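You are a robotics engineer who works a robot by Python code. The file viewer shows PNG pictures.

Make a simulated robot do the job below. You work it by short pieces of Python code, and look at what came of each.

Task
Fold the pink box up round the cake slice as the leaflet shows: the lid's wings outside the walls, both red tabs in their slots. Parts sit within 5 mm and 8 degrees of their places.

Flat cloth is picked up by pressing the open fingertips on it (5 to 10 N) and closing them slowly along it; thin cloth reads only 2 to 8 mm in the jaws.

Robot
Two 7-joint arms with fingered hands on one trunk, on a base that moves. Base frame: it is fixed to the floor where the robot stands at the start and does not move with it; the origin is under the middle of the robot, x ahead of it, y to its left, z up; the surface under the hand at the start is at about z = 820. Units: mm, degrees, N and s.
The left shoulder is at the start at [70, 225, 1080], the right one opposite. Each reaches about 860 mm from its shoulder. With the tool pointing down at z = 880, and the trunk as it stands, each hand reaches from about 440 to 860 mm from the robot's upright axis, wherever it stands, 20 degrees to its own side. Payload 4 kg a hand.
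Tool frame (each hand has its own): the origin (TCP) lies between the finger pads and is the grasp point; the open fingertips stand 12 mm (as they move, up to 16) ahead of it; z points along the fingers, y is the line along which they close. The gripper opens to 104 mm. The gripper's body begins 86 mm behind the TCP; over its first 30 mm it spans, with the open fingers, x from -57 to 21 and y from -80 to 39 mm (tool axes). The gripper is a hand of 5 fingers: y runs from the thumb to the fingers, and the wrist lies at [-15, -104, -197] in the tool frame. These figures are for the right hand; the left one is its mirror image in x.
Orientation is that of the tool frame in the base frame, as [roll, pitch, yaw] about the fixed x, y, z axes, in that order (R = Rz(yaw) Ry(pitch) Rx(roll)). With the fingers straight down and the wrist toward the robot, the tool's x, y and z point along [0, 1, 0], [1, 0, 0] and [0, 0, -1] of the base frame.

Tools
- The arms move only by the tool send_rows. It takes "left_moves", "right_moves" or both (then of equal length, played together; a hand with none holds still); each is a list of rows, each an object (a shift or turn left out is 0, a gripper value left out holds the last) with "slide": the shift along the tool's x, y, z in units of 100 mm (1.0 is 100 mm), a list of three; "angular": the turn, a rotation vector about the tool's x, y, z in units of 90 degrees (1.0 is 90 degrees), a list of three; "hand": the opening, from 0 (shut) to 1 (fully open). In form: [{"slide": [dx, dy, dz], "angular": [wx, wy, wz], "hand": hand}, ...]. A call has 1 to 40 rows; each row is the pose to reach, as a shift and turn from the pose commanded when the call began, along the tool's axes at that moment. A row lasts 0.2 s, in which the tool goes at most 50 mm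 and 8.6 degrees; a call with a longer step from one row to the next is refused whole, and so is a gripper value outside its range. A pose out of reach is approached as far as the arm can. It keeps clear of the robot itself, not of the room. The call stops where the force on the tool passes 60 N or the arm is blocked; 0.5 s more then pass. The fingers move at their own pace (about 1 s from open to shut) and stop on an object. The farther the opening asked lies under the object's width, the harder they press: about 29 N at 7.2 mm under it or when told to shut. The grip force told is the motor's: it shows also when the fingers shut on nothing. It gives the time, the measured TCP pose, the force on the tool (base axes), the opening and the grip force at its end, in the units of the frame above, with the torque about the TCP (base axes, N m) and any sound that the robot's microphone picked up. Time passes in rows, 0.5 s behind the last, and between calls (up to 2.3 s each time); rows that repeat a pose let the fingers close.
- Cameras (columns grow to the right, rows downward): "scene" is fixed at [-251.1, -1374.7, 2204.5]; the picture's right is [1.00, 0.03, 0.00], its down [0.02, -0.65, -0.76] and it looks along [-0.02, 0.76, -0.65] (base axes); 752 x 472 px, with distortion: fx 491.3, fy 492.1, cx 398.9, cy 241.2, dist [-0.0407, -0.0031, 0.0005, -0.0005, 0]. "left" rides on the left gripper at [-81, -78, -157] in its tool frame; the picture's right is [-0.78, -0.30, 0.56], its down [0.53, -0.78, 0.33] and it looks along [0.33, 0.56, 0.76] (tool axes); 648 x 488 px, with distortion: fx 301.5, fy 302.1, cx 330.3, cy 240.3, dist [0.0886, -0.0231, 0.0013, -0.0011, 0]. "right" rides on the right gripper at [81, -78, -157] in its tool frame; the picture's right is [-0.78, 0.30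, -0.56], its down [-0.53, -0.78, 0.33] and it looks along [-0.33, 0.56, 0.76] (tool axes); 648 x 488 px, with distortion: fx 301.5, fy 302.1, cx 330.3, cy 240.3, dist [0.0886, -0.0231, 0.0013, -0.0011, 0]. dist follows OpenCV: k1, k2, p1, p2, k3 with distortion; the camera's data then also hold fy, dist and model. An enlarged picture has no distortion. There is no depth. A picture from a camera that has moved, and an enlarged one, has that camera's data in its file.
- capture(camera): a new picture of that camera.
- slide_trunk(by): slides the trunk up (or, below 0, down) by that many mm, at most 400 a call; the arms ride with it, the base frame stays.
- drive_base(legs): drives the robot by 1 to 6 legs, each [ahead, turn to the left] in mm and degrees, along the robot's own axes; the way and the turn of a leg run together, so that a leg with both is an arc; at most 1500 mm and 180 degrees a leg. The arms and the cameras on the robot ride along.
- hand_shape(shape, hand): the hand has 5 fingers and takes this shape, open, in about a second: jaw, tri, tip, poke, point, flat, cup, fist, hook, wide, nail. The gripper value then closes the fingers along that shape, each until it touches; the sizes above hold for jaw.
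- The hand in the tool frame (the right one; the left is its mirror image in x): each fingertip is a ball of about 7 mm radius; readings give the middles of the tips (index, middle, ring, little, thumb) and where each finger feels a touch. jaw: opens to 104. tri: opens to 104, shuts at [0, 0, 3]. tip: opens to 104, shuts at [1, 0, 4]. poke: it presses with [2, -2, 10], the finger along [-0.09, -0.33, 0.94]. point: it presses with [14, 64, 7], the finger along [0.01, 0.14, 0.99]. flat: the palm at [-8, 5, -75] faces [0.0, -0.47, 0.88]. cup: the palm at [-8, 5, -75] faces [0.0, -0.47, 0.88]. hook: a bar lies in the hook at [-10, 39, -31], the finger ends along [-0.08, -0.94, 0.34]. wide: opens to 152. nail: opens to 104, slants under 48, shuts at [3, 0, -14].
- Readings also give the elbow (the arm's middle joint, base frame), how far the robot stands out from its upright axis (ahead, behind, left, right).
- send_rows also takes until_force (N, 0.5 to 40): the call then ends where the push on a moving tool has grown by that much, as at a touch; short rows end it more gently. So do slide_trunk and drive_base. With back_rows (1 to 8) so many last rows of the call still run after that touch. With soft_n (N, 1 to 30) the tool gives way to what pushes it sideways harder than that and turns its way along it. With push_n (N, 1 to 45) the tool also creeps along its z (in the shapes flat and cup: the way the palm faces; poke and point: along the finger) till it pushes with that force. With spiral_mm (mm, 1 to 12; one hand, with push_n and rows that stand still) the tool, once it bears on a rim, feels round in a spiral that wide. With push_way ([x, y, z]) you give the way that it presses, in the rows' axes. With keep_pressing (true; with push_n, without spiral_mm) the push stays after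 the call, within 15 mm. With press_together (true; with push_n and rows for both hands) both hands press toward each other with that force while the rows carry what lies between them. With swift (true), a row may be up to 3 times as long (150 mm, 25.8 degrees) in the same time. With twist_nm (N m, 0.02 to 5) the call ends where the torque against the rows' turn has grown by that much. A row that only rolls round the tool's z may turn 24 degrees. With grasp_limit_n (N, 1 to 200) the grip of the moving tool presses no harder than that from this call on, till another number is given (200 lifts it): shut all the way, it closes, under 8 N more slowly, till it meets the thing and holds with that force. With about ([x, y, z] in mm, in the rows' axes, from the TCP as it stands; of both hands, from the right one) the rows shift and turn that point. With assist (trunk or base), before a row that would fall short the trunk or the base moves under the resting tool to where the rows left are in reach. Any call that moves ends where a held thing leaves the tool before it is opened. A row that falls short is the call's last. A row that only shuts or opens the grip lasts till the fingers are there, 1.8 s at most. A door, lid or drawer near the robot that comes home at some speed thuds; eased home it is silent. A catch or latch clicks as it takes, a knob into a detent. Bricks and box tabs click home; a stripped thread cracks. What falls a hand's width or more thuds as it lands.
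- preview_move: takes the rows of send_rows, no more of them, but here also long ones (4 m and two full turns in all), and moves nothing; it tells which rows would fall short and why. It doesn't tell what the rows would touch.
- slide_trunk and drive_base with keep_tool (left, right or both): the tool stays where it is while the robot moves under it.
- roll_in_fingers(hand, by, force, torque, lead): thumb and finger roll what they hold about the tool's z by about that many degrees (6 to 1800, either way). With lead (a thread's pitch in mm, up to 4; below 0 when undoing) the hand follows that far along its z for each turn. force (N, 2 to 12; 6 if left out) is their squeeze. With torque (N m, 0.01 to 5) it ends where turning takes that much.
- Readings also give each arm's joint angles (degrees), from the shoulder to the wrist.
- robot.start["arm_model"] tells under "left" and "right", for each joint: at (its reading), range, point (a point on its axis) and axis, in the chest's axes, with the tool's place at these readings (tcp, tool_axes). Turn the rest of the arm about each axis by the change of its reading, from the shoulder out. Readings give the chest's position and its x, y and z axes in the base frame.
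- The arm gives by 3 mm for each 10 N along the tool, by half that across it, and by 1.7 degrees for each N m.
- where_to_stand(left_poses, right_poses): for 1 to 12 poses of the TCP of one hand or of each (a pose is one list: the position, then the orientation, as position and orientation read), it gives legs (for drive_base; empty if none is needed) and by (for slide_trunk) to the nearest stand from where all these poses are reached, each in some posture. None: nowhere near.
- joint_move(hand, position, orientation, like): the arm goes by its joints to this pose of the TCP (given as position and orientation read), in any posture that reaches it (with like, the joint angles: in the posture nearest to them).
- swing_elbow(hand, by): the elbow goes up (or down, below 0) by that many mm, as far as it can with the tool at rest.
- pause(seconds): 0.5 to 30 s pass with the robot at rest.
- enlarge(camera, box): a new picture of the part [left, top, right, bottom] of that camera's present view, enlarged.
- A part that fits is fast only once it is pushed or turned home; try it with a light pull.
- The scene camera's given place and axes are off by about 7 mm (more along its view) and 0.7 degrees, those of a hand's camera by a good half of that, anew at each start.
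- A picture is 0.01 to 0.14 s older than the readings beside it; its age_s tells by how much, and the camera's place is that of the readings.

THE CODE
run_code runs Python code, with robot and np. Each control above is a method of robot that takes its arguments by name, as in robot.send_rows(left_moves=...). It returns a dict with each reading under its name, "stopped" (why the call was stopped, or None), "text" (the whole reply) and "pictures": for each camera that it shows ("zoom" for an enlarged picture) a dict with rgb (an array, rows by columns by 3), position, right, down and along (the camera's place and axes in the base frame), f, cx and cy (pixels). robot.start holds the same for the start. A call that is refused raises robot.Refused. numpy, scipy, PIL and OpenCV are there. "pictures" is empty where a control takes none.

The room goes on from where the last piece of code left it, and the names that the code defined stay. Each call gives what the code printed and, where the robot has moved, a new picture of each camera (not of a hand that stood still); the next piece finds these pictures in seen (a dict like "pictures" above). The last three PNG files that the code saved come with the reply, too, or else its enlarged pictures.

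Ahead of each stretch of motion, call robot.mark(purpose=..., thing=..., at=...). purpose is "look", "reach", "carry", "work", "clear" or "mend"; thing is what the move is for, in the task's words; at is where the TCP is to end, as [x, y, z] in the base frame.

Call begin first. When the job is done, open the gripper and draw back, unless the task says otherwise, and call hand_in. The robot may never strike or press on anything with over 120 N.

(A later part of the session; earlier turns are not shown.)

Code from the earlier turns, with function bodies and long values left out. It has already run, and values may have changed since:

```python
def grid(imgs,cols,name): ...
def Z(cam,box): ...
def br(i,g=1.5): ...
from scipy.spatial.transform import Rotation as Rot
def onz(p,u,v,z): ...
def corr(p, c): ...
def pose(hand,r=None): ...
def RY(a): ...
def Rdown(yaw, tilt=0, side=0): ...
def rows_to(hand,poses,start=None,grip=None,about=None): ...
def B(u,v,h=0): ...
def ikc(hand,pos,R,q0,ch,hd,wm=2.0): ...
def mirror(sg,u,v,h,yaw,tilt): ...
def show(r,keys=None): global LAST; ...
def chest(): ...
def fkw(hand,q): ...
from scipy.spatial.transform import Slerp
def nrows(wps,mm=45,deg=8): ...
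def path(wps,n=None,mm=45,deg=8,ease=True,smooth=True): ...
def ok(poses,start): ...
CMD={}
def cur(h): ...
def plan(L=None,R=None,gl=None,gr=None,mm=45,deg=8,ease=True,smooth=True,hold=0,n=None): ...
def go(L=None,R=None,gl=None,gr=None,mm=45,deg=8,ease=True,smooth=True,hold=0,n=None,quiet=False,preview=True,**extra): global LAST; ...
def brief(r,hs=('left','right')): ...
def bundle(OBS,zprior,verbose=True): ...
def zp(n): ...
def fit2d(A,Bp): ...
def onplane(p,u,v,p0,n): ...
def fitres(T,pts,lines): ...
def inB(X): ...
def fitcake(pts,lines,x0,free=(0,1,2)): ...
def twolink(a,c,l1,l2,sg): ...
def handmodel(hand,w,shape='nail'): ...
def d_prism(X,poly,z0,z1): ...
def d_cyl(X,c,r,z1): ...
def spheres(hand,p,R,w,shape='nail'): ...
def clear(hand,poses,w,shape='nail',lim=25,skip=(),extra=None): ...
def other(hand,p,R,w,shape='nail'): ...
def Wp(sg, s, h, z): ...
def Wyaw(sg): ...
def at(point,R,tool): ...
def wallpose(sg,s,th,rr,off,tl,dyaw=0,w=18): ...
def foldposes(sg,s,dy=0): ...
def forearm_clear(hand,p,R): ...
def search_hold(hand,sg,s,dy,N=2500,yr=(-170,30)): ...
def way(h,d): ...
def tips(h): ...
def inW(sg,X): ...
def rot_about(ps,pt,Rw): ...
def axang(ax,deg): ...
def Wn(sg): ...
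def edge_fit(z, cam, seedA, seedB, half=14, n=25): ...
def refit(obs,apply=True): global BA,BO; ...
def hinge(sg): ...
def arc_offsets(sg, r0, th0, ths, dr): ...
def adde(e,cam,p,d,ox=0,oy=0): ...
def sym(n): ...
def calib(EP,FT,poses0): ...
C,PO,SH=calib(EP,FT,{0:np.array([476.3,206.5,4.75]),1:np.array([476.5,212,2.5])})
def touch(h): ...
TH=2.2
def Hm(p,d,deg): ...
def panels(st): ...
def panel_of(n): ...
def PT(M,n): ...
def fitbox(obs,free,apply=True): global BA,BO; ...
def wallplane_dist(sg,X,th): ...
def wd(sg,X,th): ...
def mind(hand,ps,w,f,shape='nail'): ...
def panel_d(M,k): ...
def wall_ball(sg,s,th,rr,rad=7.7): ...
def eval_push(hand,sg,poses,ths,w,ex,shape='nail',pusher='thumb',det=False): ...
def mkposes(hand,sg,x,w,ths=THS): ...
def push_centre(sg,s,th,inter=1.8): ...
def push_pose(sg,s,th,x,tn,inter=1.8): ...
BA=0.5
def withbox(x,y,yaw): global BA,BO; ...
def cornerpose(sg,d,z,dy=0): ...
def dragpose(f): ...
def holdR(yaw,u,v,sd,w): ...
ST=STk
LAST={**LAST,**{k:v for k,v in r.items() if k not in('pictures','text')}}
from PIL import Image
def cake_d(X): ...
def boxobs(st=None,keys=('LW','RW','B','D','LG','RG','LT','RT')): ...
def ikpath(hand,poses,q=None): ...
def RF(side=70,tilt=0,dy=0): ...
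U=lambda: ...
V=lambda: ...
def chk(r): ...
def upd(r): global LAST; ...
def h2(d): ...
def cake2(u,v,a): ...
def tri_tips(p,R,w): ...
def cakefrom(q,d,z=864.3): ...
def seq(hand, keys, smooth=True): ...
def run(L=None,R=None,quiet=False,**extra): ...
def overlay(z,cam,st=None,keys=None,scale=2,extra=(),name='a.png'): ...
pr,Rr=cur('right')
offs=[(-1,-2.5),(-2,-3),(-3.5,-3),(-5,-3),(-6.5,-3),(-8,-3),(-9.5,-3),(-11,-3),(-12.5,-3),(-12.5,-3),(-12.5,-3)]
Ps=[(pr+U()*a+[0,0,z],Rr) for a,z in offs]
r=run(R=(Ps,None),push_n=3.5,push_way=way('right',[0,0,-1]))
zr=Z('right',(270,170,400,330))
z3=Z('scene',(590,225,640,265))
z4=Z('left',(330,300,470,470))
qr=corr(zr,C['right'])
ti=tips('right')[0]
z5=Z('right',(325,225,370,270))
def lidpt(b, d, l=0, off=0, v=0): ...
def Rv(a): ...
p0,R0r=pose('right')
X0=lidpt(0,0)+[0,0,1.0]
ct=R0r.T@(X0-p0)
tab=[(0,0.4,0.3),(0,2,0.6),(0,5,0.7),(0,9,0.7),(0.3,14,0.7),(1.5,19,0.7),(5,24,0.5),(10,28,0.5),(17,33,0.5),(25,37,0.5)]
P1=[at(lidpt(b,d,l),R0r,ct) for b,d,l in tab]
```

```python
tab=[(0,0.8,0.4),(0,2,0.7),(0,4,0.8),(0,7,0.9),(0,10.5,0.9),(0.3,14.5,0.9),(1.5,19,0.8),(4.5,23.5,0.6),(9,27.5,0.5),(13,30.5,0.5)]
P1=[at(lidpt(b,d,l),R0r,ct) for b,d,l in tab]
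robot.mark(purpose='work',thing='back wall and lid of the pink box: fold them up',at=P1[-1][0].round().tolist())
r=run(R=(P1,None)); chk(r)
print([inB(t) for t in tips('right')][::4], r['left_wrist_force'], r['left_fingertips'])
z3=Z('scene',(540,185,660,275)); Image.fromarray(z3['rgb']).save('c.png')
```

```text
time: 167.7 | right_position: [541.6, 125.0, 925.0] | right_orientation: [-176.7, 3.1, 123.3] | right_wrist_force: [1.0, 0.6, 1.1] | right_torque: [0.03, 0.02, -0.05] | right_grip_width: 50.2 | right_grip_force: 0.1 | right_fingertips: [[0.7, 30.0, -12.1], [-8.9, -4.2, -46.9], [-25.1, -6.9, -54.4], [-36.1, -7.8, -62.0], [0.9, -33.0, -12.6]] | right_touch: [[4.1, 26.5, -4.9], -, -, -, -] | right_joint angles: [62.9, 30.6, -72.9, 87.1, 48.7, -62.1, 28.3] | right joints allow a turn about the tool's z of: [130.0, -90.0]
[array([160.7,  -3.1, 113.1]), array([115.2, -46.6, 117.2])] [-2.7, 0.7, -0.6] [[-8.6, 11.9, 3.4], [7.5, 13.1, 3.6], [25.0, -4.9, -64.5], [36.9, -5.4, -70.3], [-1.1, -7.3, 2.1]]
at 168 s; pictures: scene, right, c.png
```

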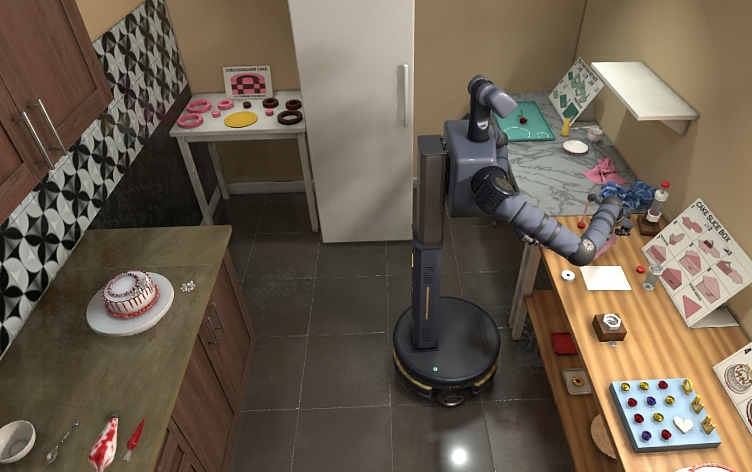

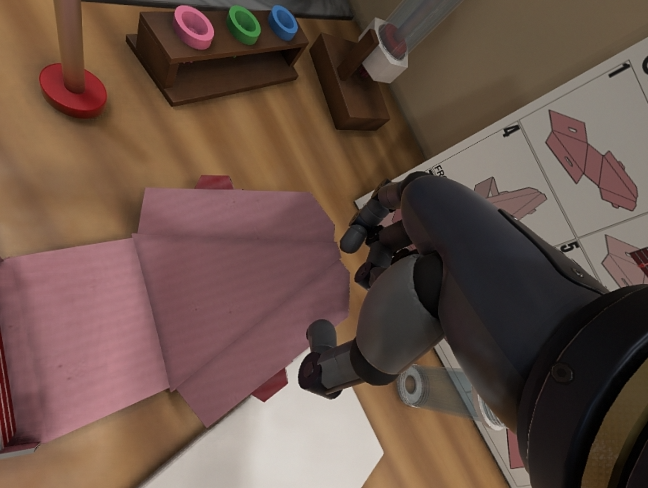

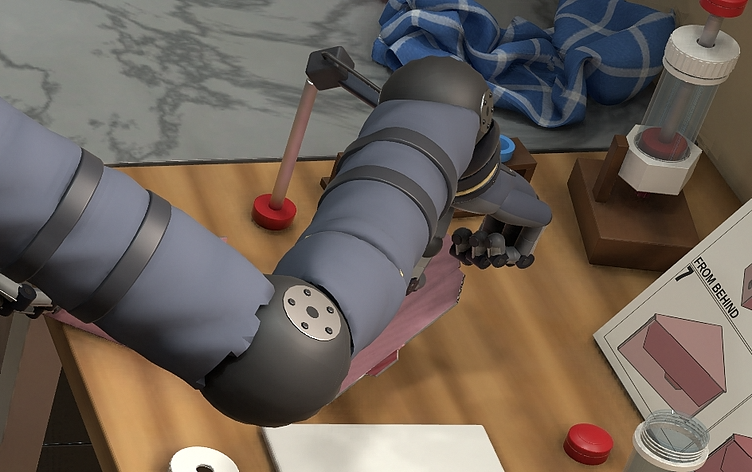

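```python
z5=Z('right',(315,215,380,285)); z2=Z('right',(0,150,400,470))
Image.fromarray(br(z5['rgb'],2.2)).resize((1296,976),Image.BICUBIC).save('b.png')
ST.update(B=13,D=30.5)
overlay(z2,'right',keys=['B','D','LG','RG','LT','RT'],extra=tips('right')[::4]);
```

```text
at 168 s; pictures: b.png, a.png
```

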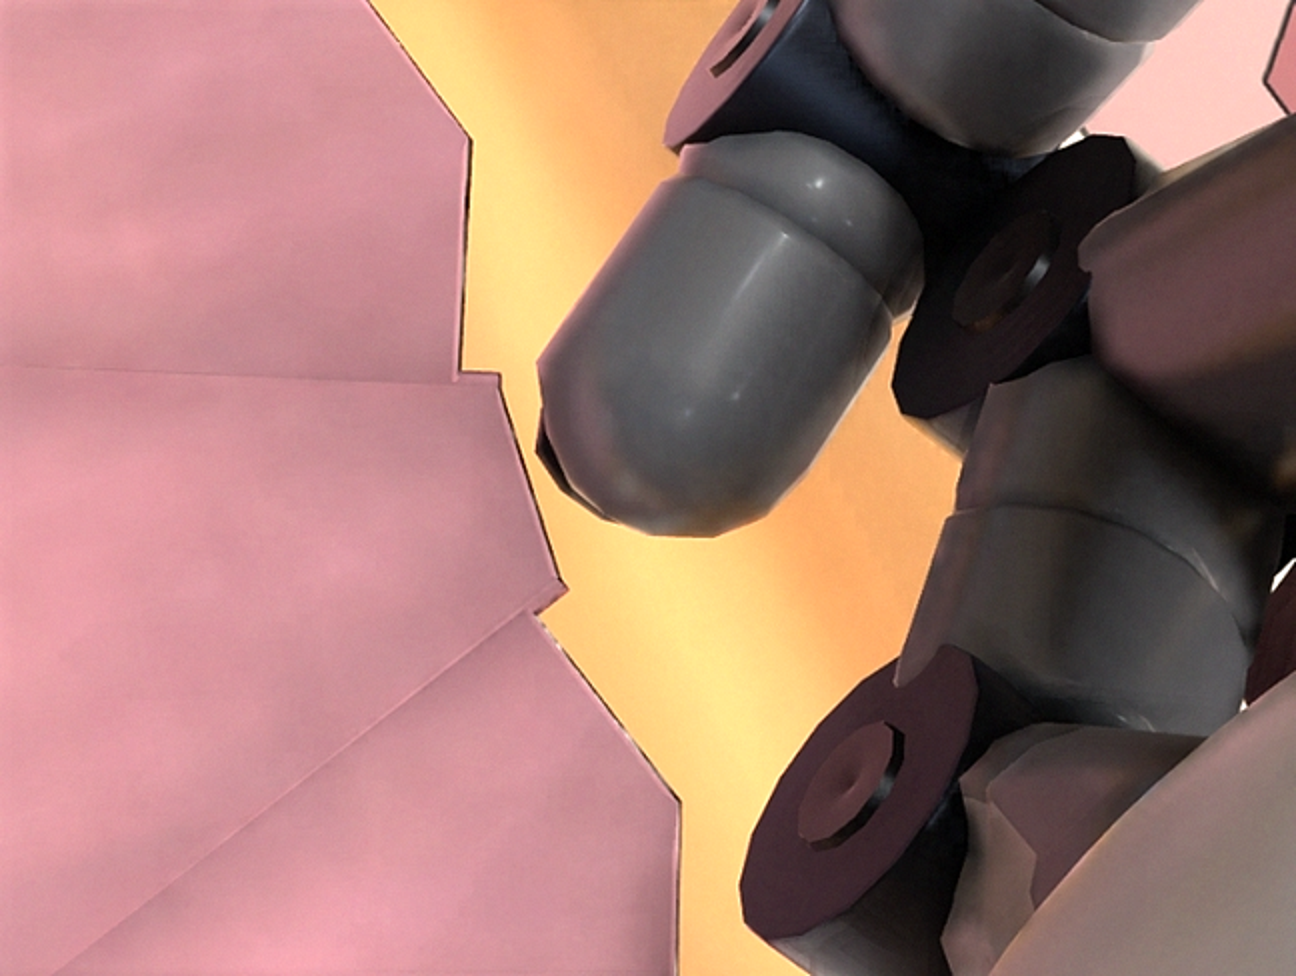

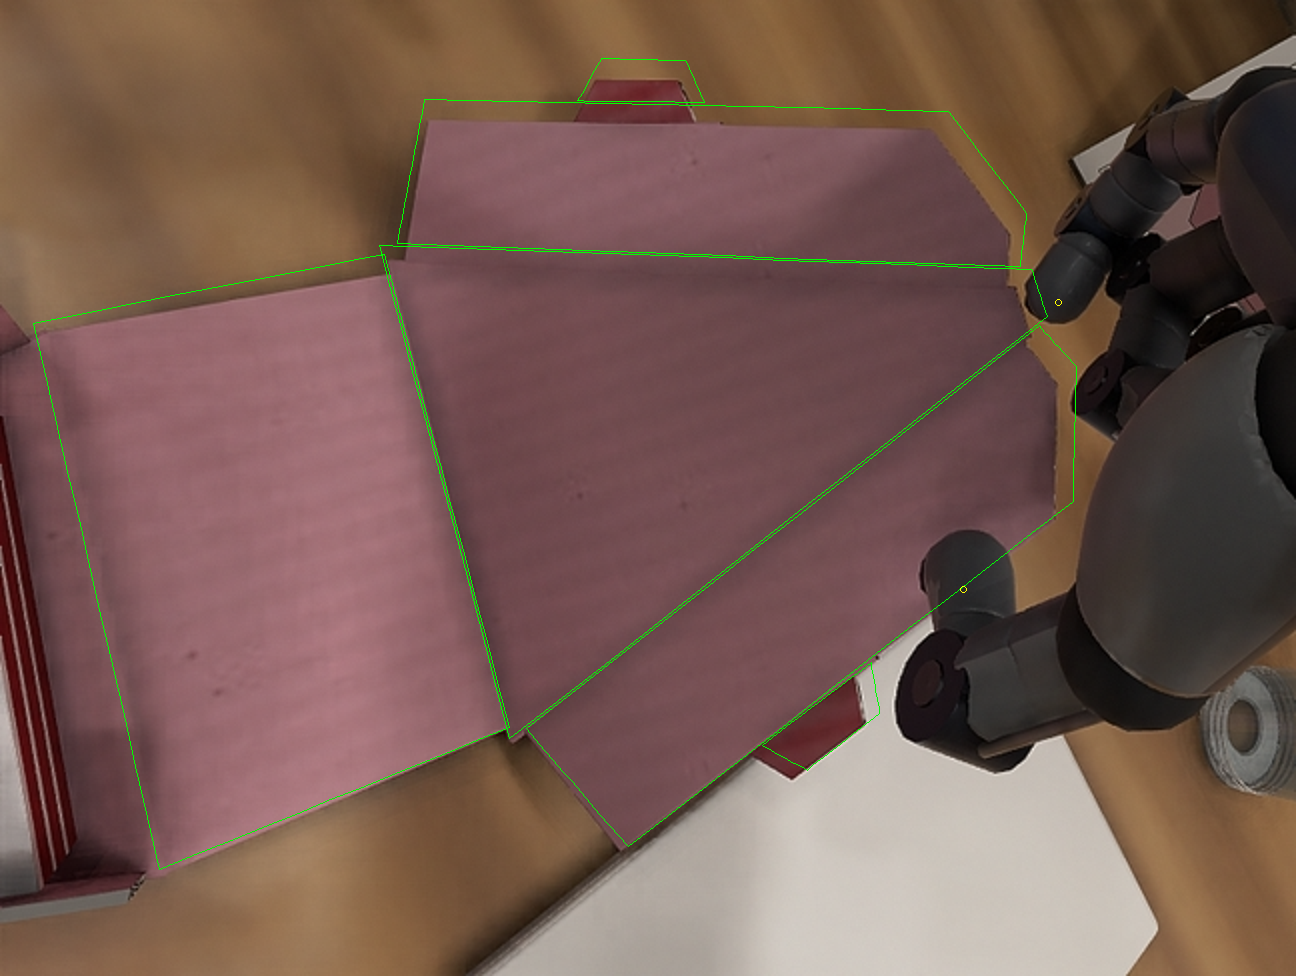

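```python
d2=h2({'LGbo':(429,121),'LT2':(596,80),'LT3':(678,81),'LGfo':(934,130),'RT3':(862,722),'RT2':(793,778),'RGbo':(621,849),'LidR':(513,743),'LidL':(388,261),'FbL':(40,335),'RGfo':(1055,516),'RWbo':(128,888)})
d1=h2({'TipL':(498,374),'TipR':(566,588),'LGch':(469,138),'RGch':(680,803)})
fitbox([(z5,'right',d1,0,0),(z2,'right',d2,0,0)],['x','y','yaw','B','D'])
p0,R0r=pose('right'); X0=lidpt(ST['B'],ST['D']); print('lid end (outer corner)',inB(X0),'in tool',(R0r.T@(X0-p0)).round(1),'touch',inB(p0+R0r@np.array(LAST['right_touch'][0])), 'cmd-meas',(CMD['right'][0]-p0).round(1))
```

```text
{'x': '409.3±0.2', 'y': '174.0±0.3', 'yaw': '-10.9±0.1', 'B': '5.0±0.4', 'D': '41.2±0.6'} res [-0.4, 0.1, -0.4, -0.2, 0.0, -0.5, 0.2, -0.1, 0.2, -0.0, 0.1, -0.1, -0.1, 0.1, -0.4, -0.0, 0.8, 0.4, 0.6, -0.1, 0.9, -0.5, -0.1, -0.7, 0.0, 0.4, 0.5, -1.0, -0.0, 0.5, -2.7, 16.2]
lid end (outer corner) [157.9   0.  104.1] in tool [ 3.3 29.3 -3.2] touch [155.4  -1.3 105.9] cmd-meas [0.8 2.  2.1]
at 168 s; pictures: none, as the robot has not moved
```

```python
CMD['right']=pose('right')
p0,R0r=pose('right'); tn=np.array([0.7,31,-12.1])
ct=R0r.T@(lidpt(ST['B'],ST['D'])-p0)
RU=Rdown(BA+18,22,-12); sl=Slerp([0,1],Rot.from_matrix([R0r,RU]))
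keys=[(at(lidpt(4,37,0),R0r,ct),50,1),(at(lidpt(2,31,-0.5),sl(.1).as_matrix(),ct),50,1),(at(lidpt(0,24,-3),sl(.3).as_matrix(),ct),50,1),(at(B(207,0,44),sl(.52).as_matrix(),tn),50,1),(at(B(213,0,27),sl(.74).as_matrix(),tn),50,1),(at(B(213,0,16),sl(.92).as_matrix(),tn),50,1),(at(B(211,0,13),RU,tn),50,1)]
sR=seq('right',keys); sR=(sR[0],None)
for ps in sR[0]: print(clear('right',[ps],47,lim=20,extra=boxobs({**ST,'B':0,'D':13})))
robot.mark(purpose='reach',thing='lid of the pink box: under its raised tip',at=sR[0][-1][0].round().tolist())
r=run(R=sR); chk(r)
print([inB(t) for t in tips('right')][::4])
z2=Z('right',(0,130,420,488)); ST.update(B=0,D=13)
overlay(z2,'right',keys=['B','D','LG','RG','LT','RT'],extra=tips('right')[::4]);
z3=Z('scene',(580,215,650,270)); Image.fromarray(z3['rgb']).save('c.png')
```

```text
{}
{}
{}
{'D': (10.8, 'indextip', 0), 'LG': (13.4, 'indextip', 0), 'RG': (13.9, 'indextip', 0)}
{'D': (9.3, 'indextip', 0), 'LG': (12.2, 'indextip', 0), 'RG': (12.9, 'indextip', 0)}
{'table': (10.6, 'index3', 0), 'D': (7.4, 'curl', 0), 'LG': (15.4, 'indextip', 0), 'RG': (5.3, 'curl', 0)}
{'table': (7.2, 'index3', 0), 'D': (4.6, 'curl', 0), 'LG': (13.1, 'curl', 0), 'RG': (3.0, 'curl', 0)}
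time: 169.5 | right_position: [584.3, 127.6, 834.8] | right_orientation: [-157.5, 11.1, 101.4] | right_wrist_force: [-0.3, 0.4, 0.1] | right_torque: [0.0, -0.02, -0.01] | right_grip_width: 50.6 | right_grip_force: 0.1 | right_fingertips: [[0.3, 32.9, -11.6], [-8.9, -4.2, -46.9], [-25.1, -6.9, -54.4], [-36.1, -7.8, -62.0], [0.9, -33.0, -12.6]] | right_joint angles: [65.7, 3.2, -75.6, 37.7, 47.8, -71.3, 31.0] | right joints allow a turn about the tool's z of: [30.0, -30.0]
[array([212.9,   0.8,  10.7]), array([154.7, -16.9,  36.2])]
at 169 s; pictures: scene, right, a.png, c.png
```

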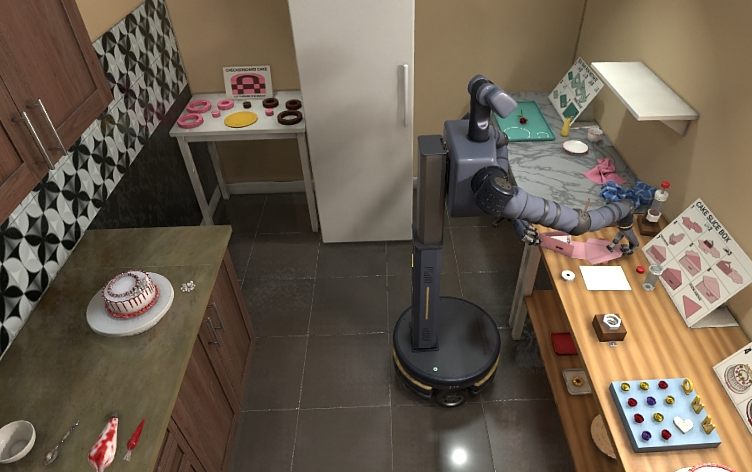

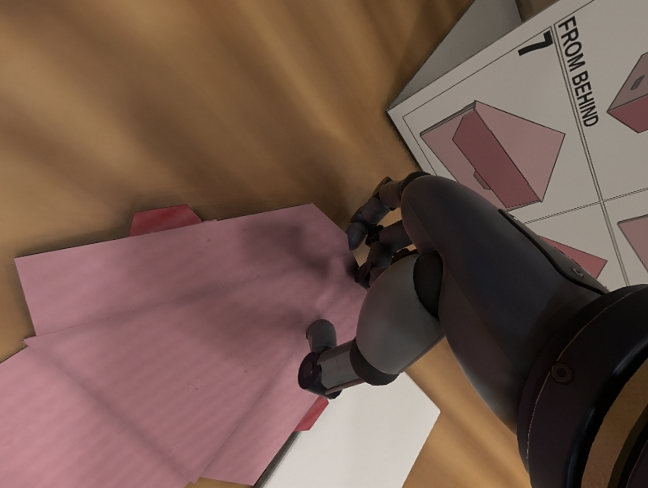

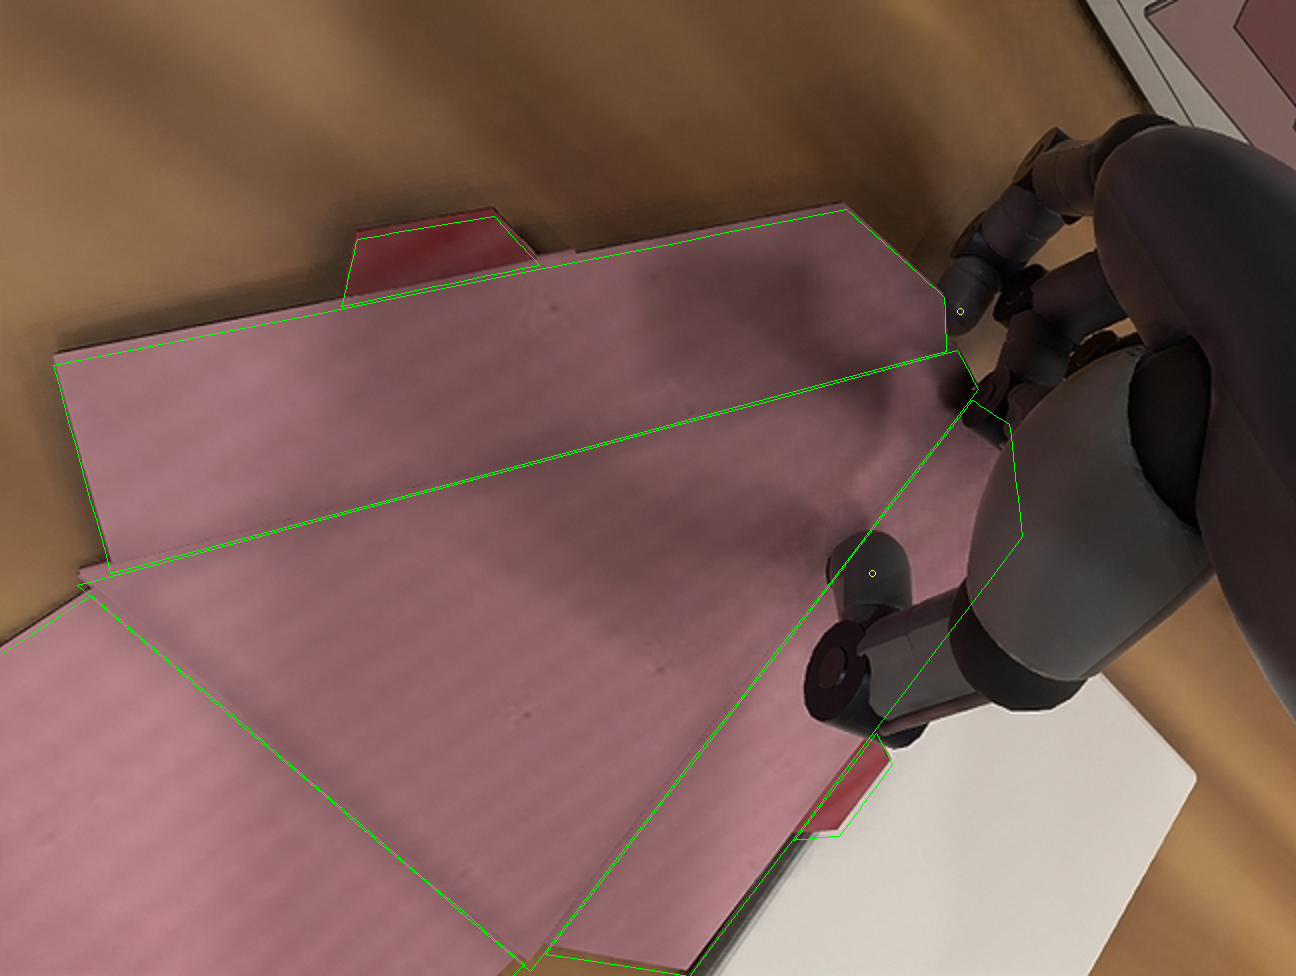

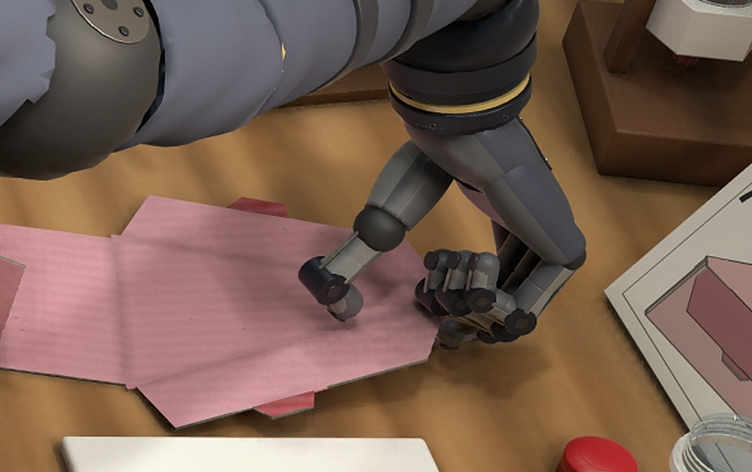

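```python
d2=h2({'LGbo':(54,355),'LT2':(357,232),'LT3':(493,208),'LGfo':(845,203),'RT3':(890,760),'RT2':(836,829),'LidL':(79,571)})
fitbox([(z2,'right',d2,0,0)],['x','y','yaw','D'])
CMD['right']=pose('right'); tn=np.array([0.3,32.5,-11.8])
tab=[(0,13,8,22),(4,17,8,22),(10,21,8.5,22),(20,27,9.5,22),(30,31,11,22),(40,33,12,22),(50,35,14,22),(60,38,15,22),(70,43,17,22),(78,48,18,23),(84,54,20,24),(88,61,22,25),(90.5,70,25,26),(91,80,30,27),(90.5,88,34,28)]
def ptpose(b,d,l,t,off=6.5): return at(lidpt(b,d,l,off,1),Rdown(BA+18,t,-12),tn)
exL=other('left',*pose('left'),12,'tri')
for b,d,l,t in tab:
    ps=ptpose(b,d,l,t); print(b,d,inB(lidpt(b,d,l,6.5)),clear('right',[ps],47.9,lim=22,extra={**boxobs({**ST,'B':b,'D':d},keys=('D','RG','LG')),**exL}))
print(ikpath('right',[ptpose(*t) for t in tab[::2]]))
```

```text
{'x': '410.2±0.2', 'y': '175.5±0.4', 'yaw': '-11.2±0.2', 'D': '12.5±0.4'} res [-0.0, -0.2, 0.3, -0.5, 0.4, -0.1, -0.0, -0.1, 0.1, -0.3, 0.3, 0.4, -0.6, 0.9]
0 13 [190.6   0.   21.2] {'table': (16.1, 'index3', 0), 'D': (-2.8, 'indextip', 0), 'RG': (3.2, 'curl', 0), 'LG': (-1.0, 'index', 0)}
4 17 [186.1   0.   43.3] {'D': (-2.8, 'indextip', 0), 'RG': (3.4, 'curl', 0), 'LG': (-0.1, 'index', 0)}
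10 21 [176.   -0.   70.5] {'D': (-2.7, 'indextip', 0), 'RG': (3.7, 'curl', 0), 'LG': (0.5, 'indextip', 0)}
20 27 [151.3   0.  109.7] {'D': (-2.4, 'indextip', 0), 'RG': (4.1, 'indextip', 0), 'LG': (0.8, 'indextip', 0)}
30 31 [121.5   0.  138.1] {'D': (-2.1, 'indextip', 0), 'RG': (4.6, 'indextip', 0), 'LG': (1.3, 'indextip', 0)}
40 33 [ 91.    0.  157.7] {'D': (-1.7, 'indextip', 0), 'RG': (5.0, 'indextip', 0), 'LG': (1.8, 'indextip', 0)}
50 35 [ 57.5  -0.  169.9] {'D': (-1.3, 'indextip', 0), 'RG': (4.6, 'curl', 0), 'LG': (2.5, 'indextip', 0)}
60 38 [ 20.5  -0.  175.9] {'D': (-0.7, 'indextip', 0), 'RG': (5.8, 'curl', 0), 'LG': (3.1, 'indextip', 0)}
70 43 [-20.2  -0.  171.7] {'D': (-0.1, 'indextip', 0), 'RG': (7.2, 'indextip', 0), 'LG': (4.0, 'indextip', 0)}
78 48 [-52.7   0.  161.1] {'D': (0.4, 'indextip', 0), 'RG': (7.8, 'indextip', 0), 'LG': (4.6, 'indextip', 0)}
84 54 [-77.4  -0.  144.9] {'D': (0.9, 'indextip', 0), 'RG': (8.7, 'indextip', 0), 'LG': (5.5, 'indextip', 0)}
88 61 [-94.7  -0.  126.7] {'D': (1.2, 'indextip', 0), 'RG': (9.6, 'indextip', 0), 'LG': (6.4, 'indextip', 0)}
90.5 70 [-105.9   -0.   105. ] {'D': (1.5, 'indextip', 0), 'RG': (10.8, 'indextip', 0), 'LG': (7.2, 'index3', 0)}
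91 80 [-108.     0.    84.3] {'D': (-0.0, 'index3', 0), 'RG': (12.5, 'indextip', 0), 'LG': (6.9, 'index3', 0), 'otherhand': (19.3, 'thumb', 0)}
90.5 88 [-105.8    0.    70.1] {'cake': (18.7, 'index3', 0), 'D': (-2.2, 'index3', 0), 'RG': (13.9, 'indextip', 0), 'LG': (7.1, 'index3', 0), 'otherhand': (7.6, 'thumbtip', 0)}
[([67, 8, -82, 48, 52, -74, 38], np.float64(0.0)), ([74, 12, -88, 60, 59, -78, 45], np.float64(0.0)), ([86, 18, -98, 80, 70, -82, 58], np.float64(0.0)), ([94, 19, -103, 94, 75, -83, 70], np.float64(0.0)), ([98, 17, -107, 108, 78, -84, 85], np.float64(0.0)), ([96, 13, -108, 113, 77, -84, 94], np.float64(0.0)), ([89, 11, -109, 113, 72, -85, 98], np.float64(0.0)), ([83, 12, -109, 110, 68, -85, 95], np.float64(0.0))]
at 169 s; pictures: none, as the robot has not moved
```

```python
Ru=Rdown(BA+18,22,-12)
P2=[at(B(204,1,13.5),Ru,tn),at(B(194,1,16),Ru,tn)]+[ptpose(*t) for t in [(0,13,8,22),(2,15,8,22),(5,18,8,22)]+tab[2:8]+[(66,41,16,22),(70,43,17,22)]]
robot.mark(purpose='work',thing='back wall and lid of the pink box: fold them up',at=P2[-1][0].round().tolist())
r=run(R=(P2,None)); chk(r)
print([inB(t) for t in tips('right')][::4], r['left_wrist_force'], r['left_fingertips'])
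ST.update(B=70,D=43)
z2=Z('right',(0,100,520,488))
overlay(z2,'right',extra=tips('right')[::4]);
z3=Z('scene',(520,185,620,275)); overlay(z3,'scene',name='c.png',scale=1);
```

```text
time: 172.5 | right_position: [356.6, 172.8, 997.9] | right_orientation: [-157.7, 11.3, 101.6] | right_wrist_force: [0.5, -0.2, -0.3] | right_torque: [-0.03, 0.01, -0.02] | right_grip_width: 50.6 | right_grip_force: 0.1 | right_fingertips: [[0.6, 31.4, -11.1], [-8.9, -4.2, -46.9], [-25.1, -6.9, -54.4], [-36.1, -7.8, -62.0], [0.9, -33.0, -12.6]] | right_touch: [[4.2, 30.4, -3.4], -, -, -, -] | right_joint angles: [80.0, 18.9, -86.2, 108.1, 64.8, -102.2, 78.8] | right joints allow a turn about the tool's z of: [120.0, -180.0]
[array([-21.5,  -0. , 174. ]), array([-78. , -17.9, 199.2])] [0.0, -0.2, 0.8] [[-8.3, 12.0, 3.0], [7.9, 11.9, 2.1], [25.2, -3.6, -65.8], [36.9, -5.4, -70.3], [-1.5, -10.0, 1.9]]
at 172 s; pictures: scene, right, a.png, c.png
```

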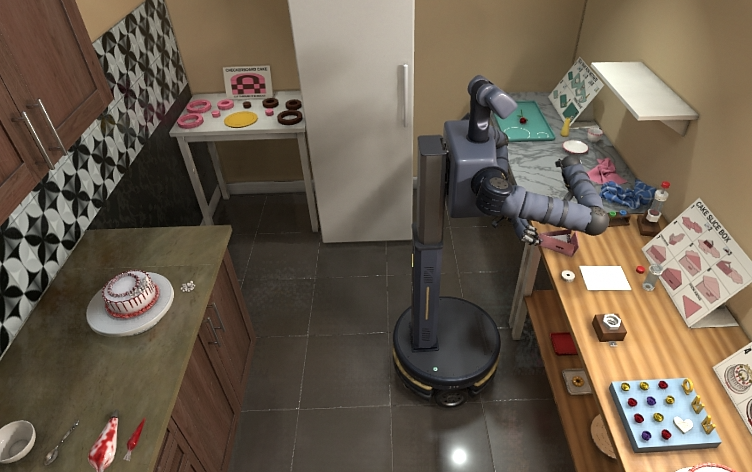

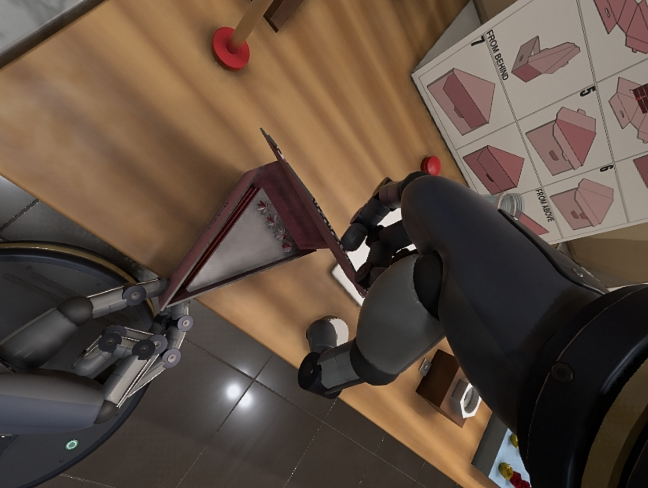

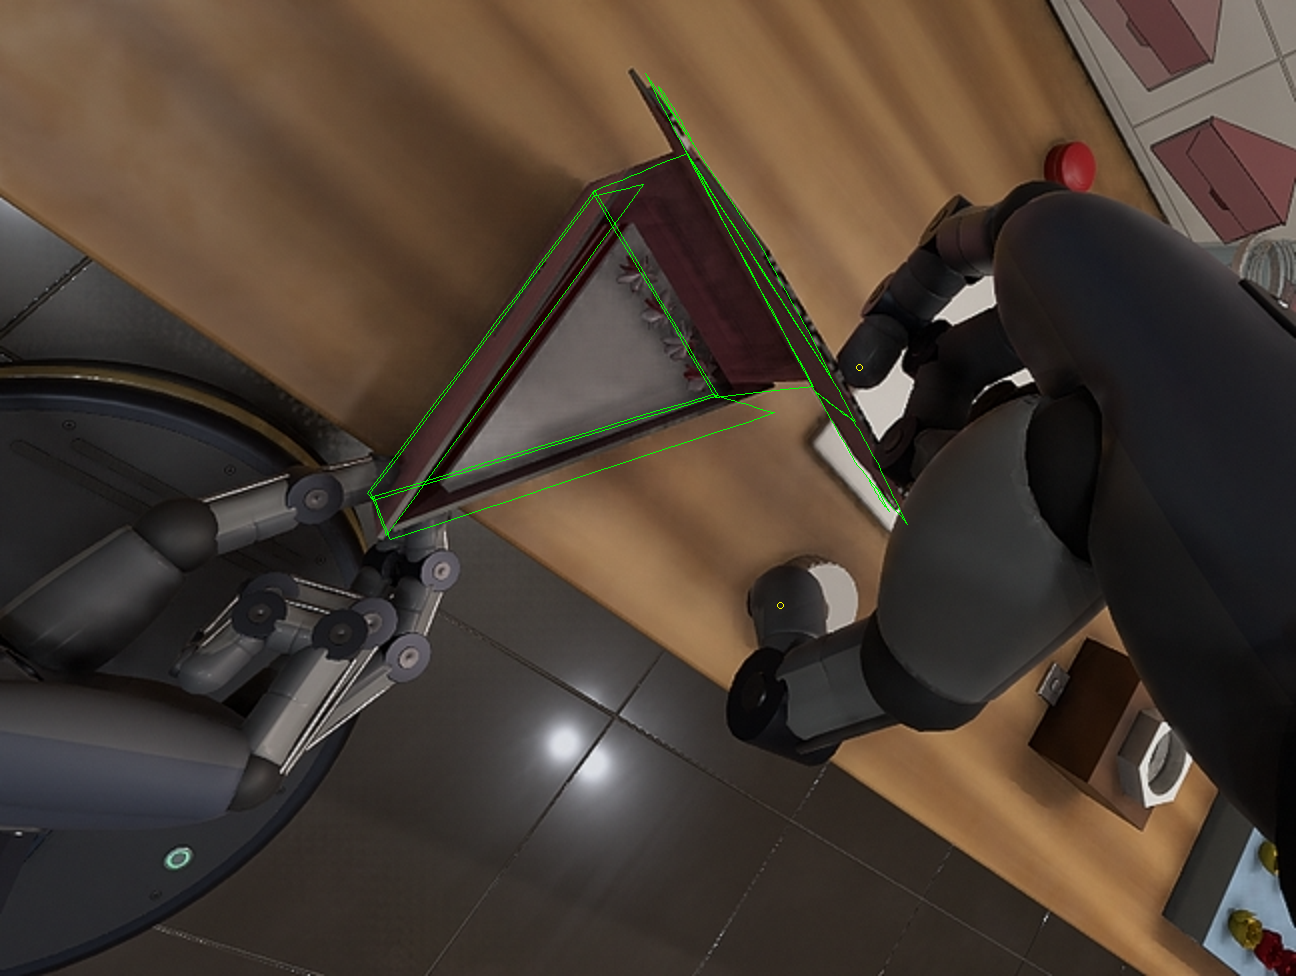

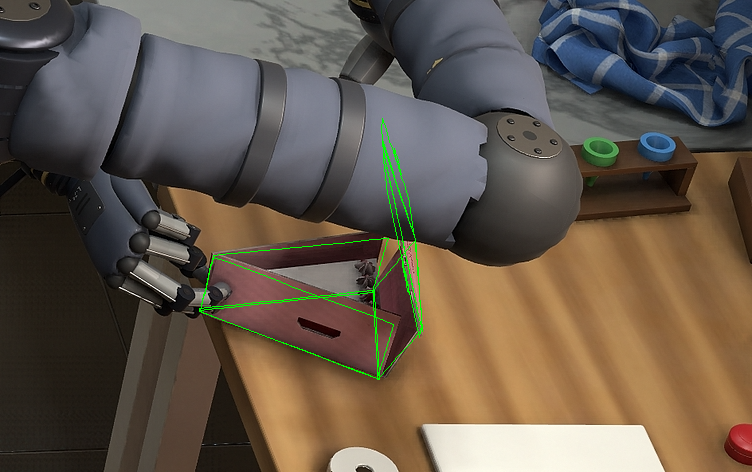

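```python
z2=Z('right',(130,140,350,340)); Image.fromarray(br(z2['rgb'],2.0)).resize((1296,976),Image.BICUBIC).save('a.png')
z4=Z('left',(270,230,460,460)); Image.fromarray(br(z4['rgb'],1.6)).resize((1296,976),Image.BICUBIC).save('b.png')
z3=Z('scene',(535,225,585,262)); Image.fromarray(br(z3['rgb'],1.5)).resize((1504,944),Image.BICUBIC).save('c.png')
```

```text
at 172 s; pictures: a.png, b.png, c.png
```

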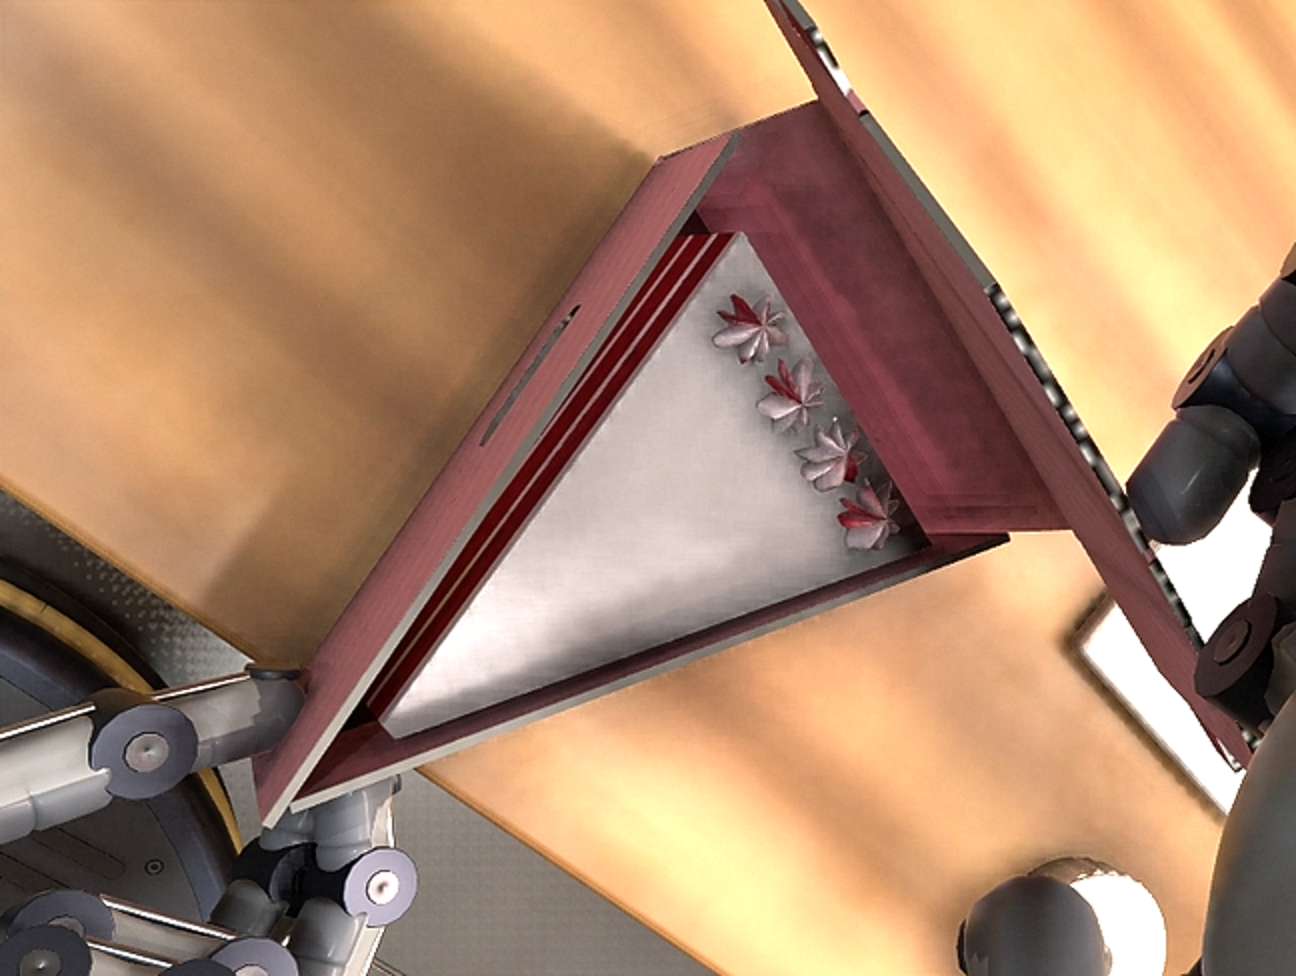

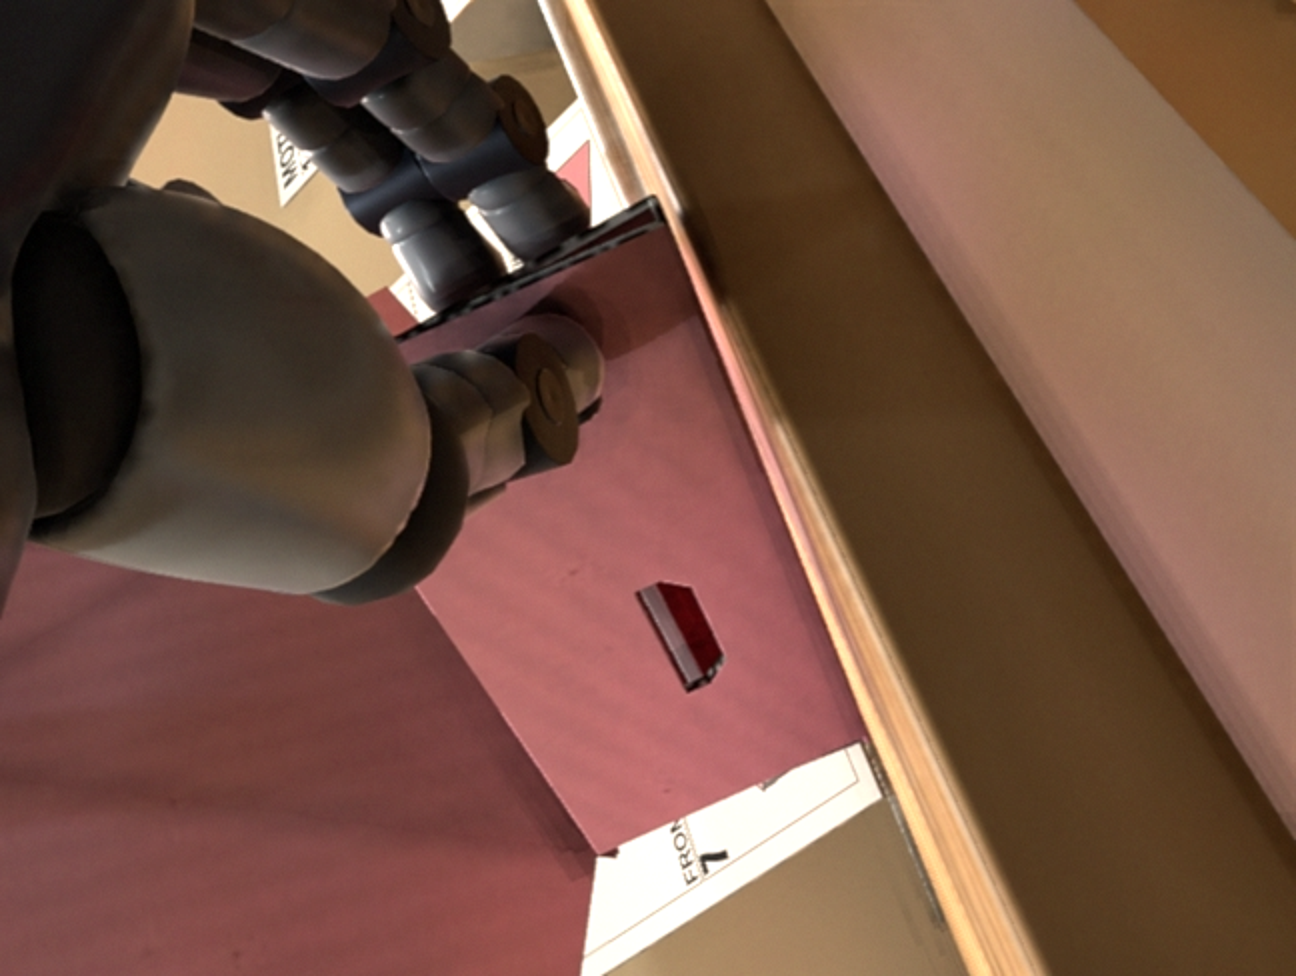

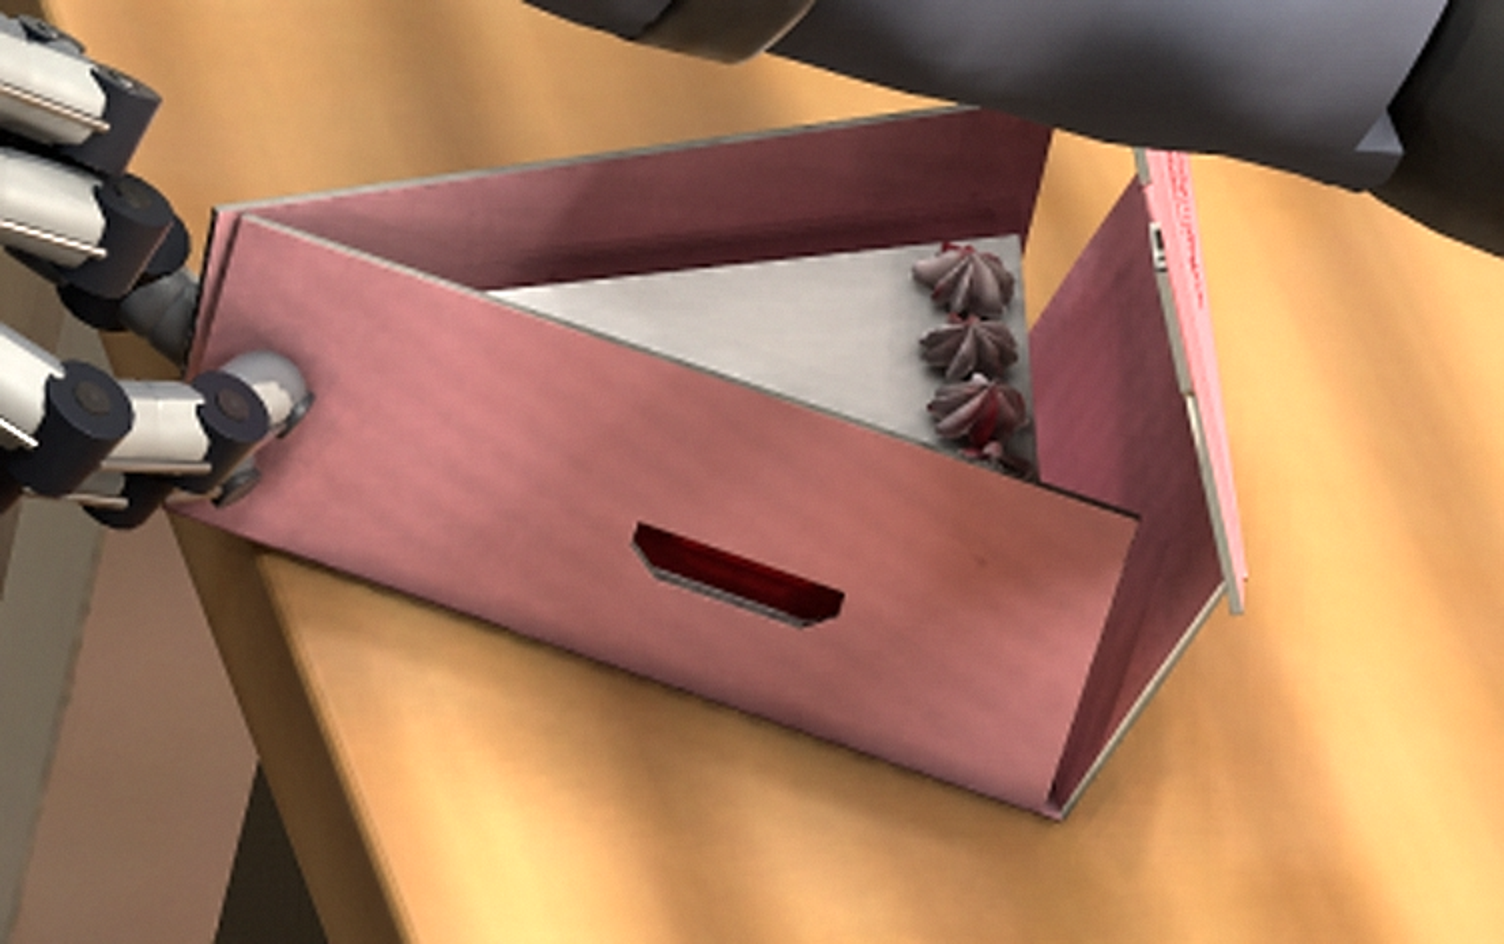

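```python
ds=h2({'RWfo_':(240,217),'RWbo_':(1137,519),'RWbh_':(1052,803),'LWfo':(217,211),'RGbo_':(1243,612)})
dr=h2({'LWbo':(742,135),'LWfo':(273,828),'RWfo':(292,803),'RWbo':(1007,534),'FbL':(662,158),'BkR':(1073,530)})
ST.update(LW=89,RW=96)
fitbox([(z3,'scene',ds,0,0),(z2,'right',dr,0,0)],['x','y','yaw','B','D','LW','RW'])
qr=corr(z2,C['right'])
cakefrom(qr,h2({'TL':(380,722),'TR':(394,738),'BL':(741,232)}))
```

```text
{'x': '412.0±0.3', 'y': '178.5±0.5', 'yaw': '-8.6±0.3', 'B': '74.3±0.8', 'D': '42.1±3.3', 'LW': '86.1±0.6', 'RW': '97.6±0.7'} res [0.3, 1.5, -0.2, 1.9, -1.7, 3.1, 0.6, 1.6, -0.2, -2.0, -1.8, -0.1, 0.5, -1.9, -0.3, -1.7, -0.3, 0.3, -0.9, 0.8, 0.4, -0.4]
cake [-46.9  -0.9  -1.6] [ 0.2 -0.   0.2  0.1 -0.4 -0.1]
at 172 s; pictures: none, as the robot has not moved
```

```python
tab2=[(76,46,17,22),(80,50,18,23),(84,54,20,24),(88,61,22,26),(90.5,70,26,28),(91,78,31,30),(91,84,35,31),(90.5,87.5,38,32)]
P3=[ptpose(*t) for t in tab2]
exL=other('left',*pose('left'),12,'tri')
for t,ps in list(zip(tab2,P3))[-3:]: print(t,clear('right',[ps],47.9,lim=30,extra={**boxobs({**ST,'B':t[0],'D':t[1]},keys=('D',)),**exL}))
robot.mark(purpose='work',thing='back wall upright and lid of the pink box down',at=P3[-1][0].round().tolist())
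r=run(R=(P3,None)); chk(r)
print([inB(t) for t in tips('right')][::4], r['left_wrist_force'], r['left_fingertips'])
ST.update(B=90.5,D=88)
z2=Z('right',(100,60,520,420)); overlay(z2,'right',extra=tips('right')[::4]);
z3=Z('scene',(530,215,590,265)); overlay(z3,'scene',name='c.png',scale=2);
```

```text
(91, 78, 31, 30) {'D': (-0.4, 'index3', 0), 'otherhand': (27.0, 'thumbtip', 0)}
(91, 84, 35, 31) {'cake': (24.2, 'index3', 0), 'D': (-2.1, 'index3', 0), 'otherhand': (17.6, 'thumbtip', 0)}
(90.5, 87.5, 38, 32) {'cake': (18.4, 'index3', 0), 'D': (-3.1, 'index3', 0), 'otherhand': (14.8, 'thumbtip', 0)}
time: 174.5 | right_position: [279.7, 184.3, 902.2] | right_orientation: [-147.5, 10.1, 106.0] | right_wrist_force: [0.2, -0.8, 0.0] | right_torque: [-0.01, -0.02, 0.0] | right_grip_width: 50.6 | right_grip_force: 0.1 | right_fingertips: [[0.6, 31.4, -11.1], [-8.9, -4.2, -46.9], [-25.1, -6.9, -54.4], [-36.1, -7.8, -62.0], [0.9, -33.0, -12.6]] | right_touch: [[3.1, 38.2, -6.7], -, -, -, -] | right_joint angles: [71.8, 15.2, -96.1, 107.4, 64.3, -94.7, 83.0] | right joints allow a turn about the tool's z of: [110.0, -190.0]
[array([-101.9,   -1.3,   72.5]), array([-153.3,  -17.5,  107.8])] [0.6, 0.6, -0.9] [[-8.3, 12.0, 3.0], [7.9, 11.9, 2.1], [25.2, -3.6, -65.8], [36.9, -5.4, -70.3], [-1.5, -10.0, 1.9]]
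at 174 s; pictures: scene, right, a.png, c.png
```

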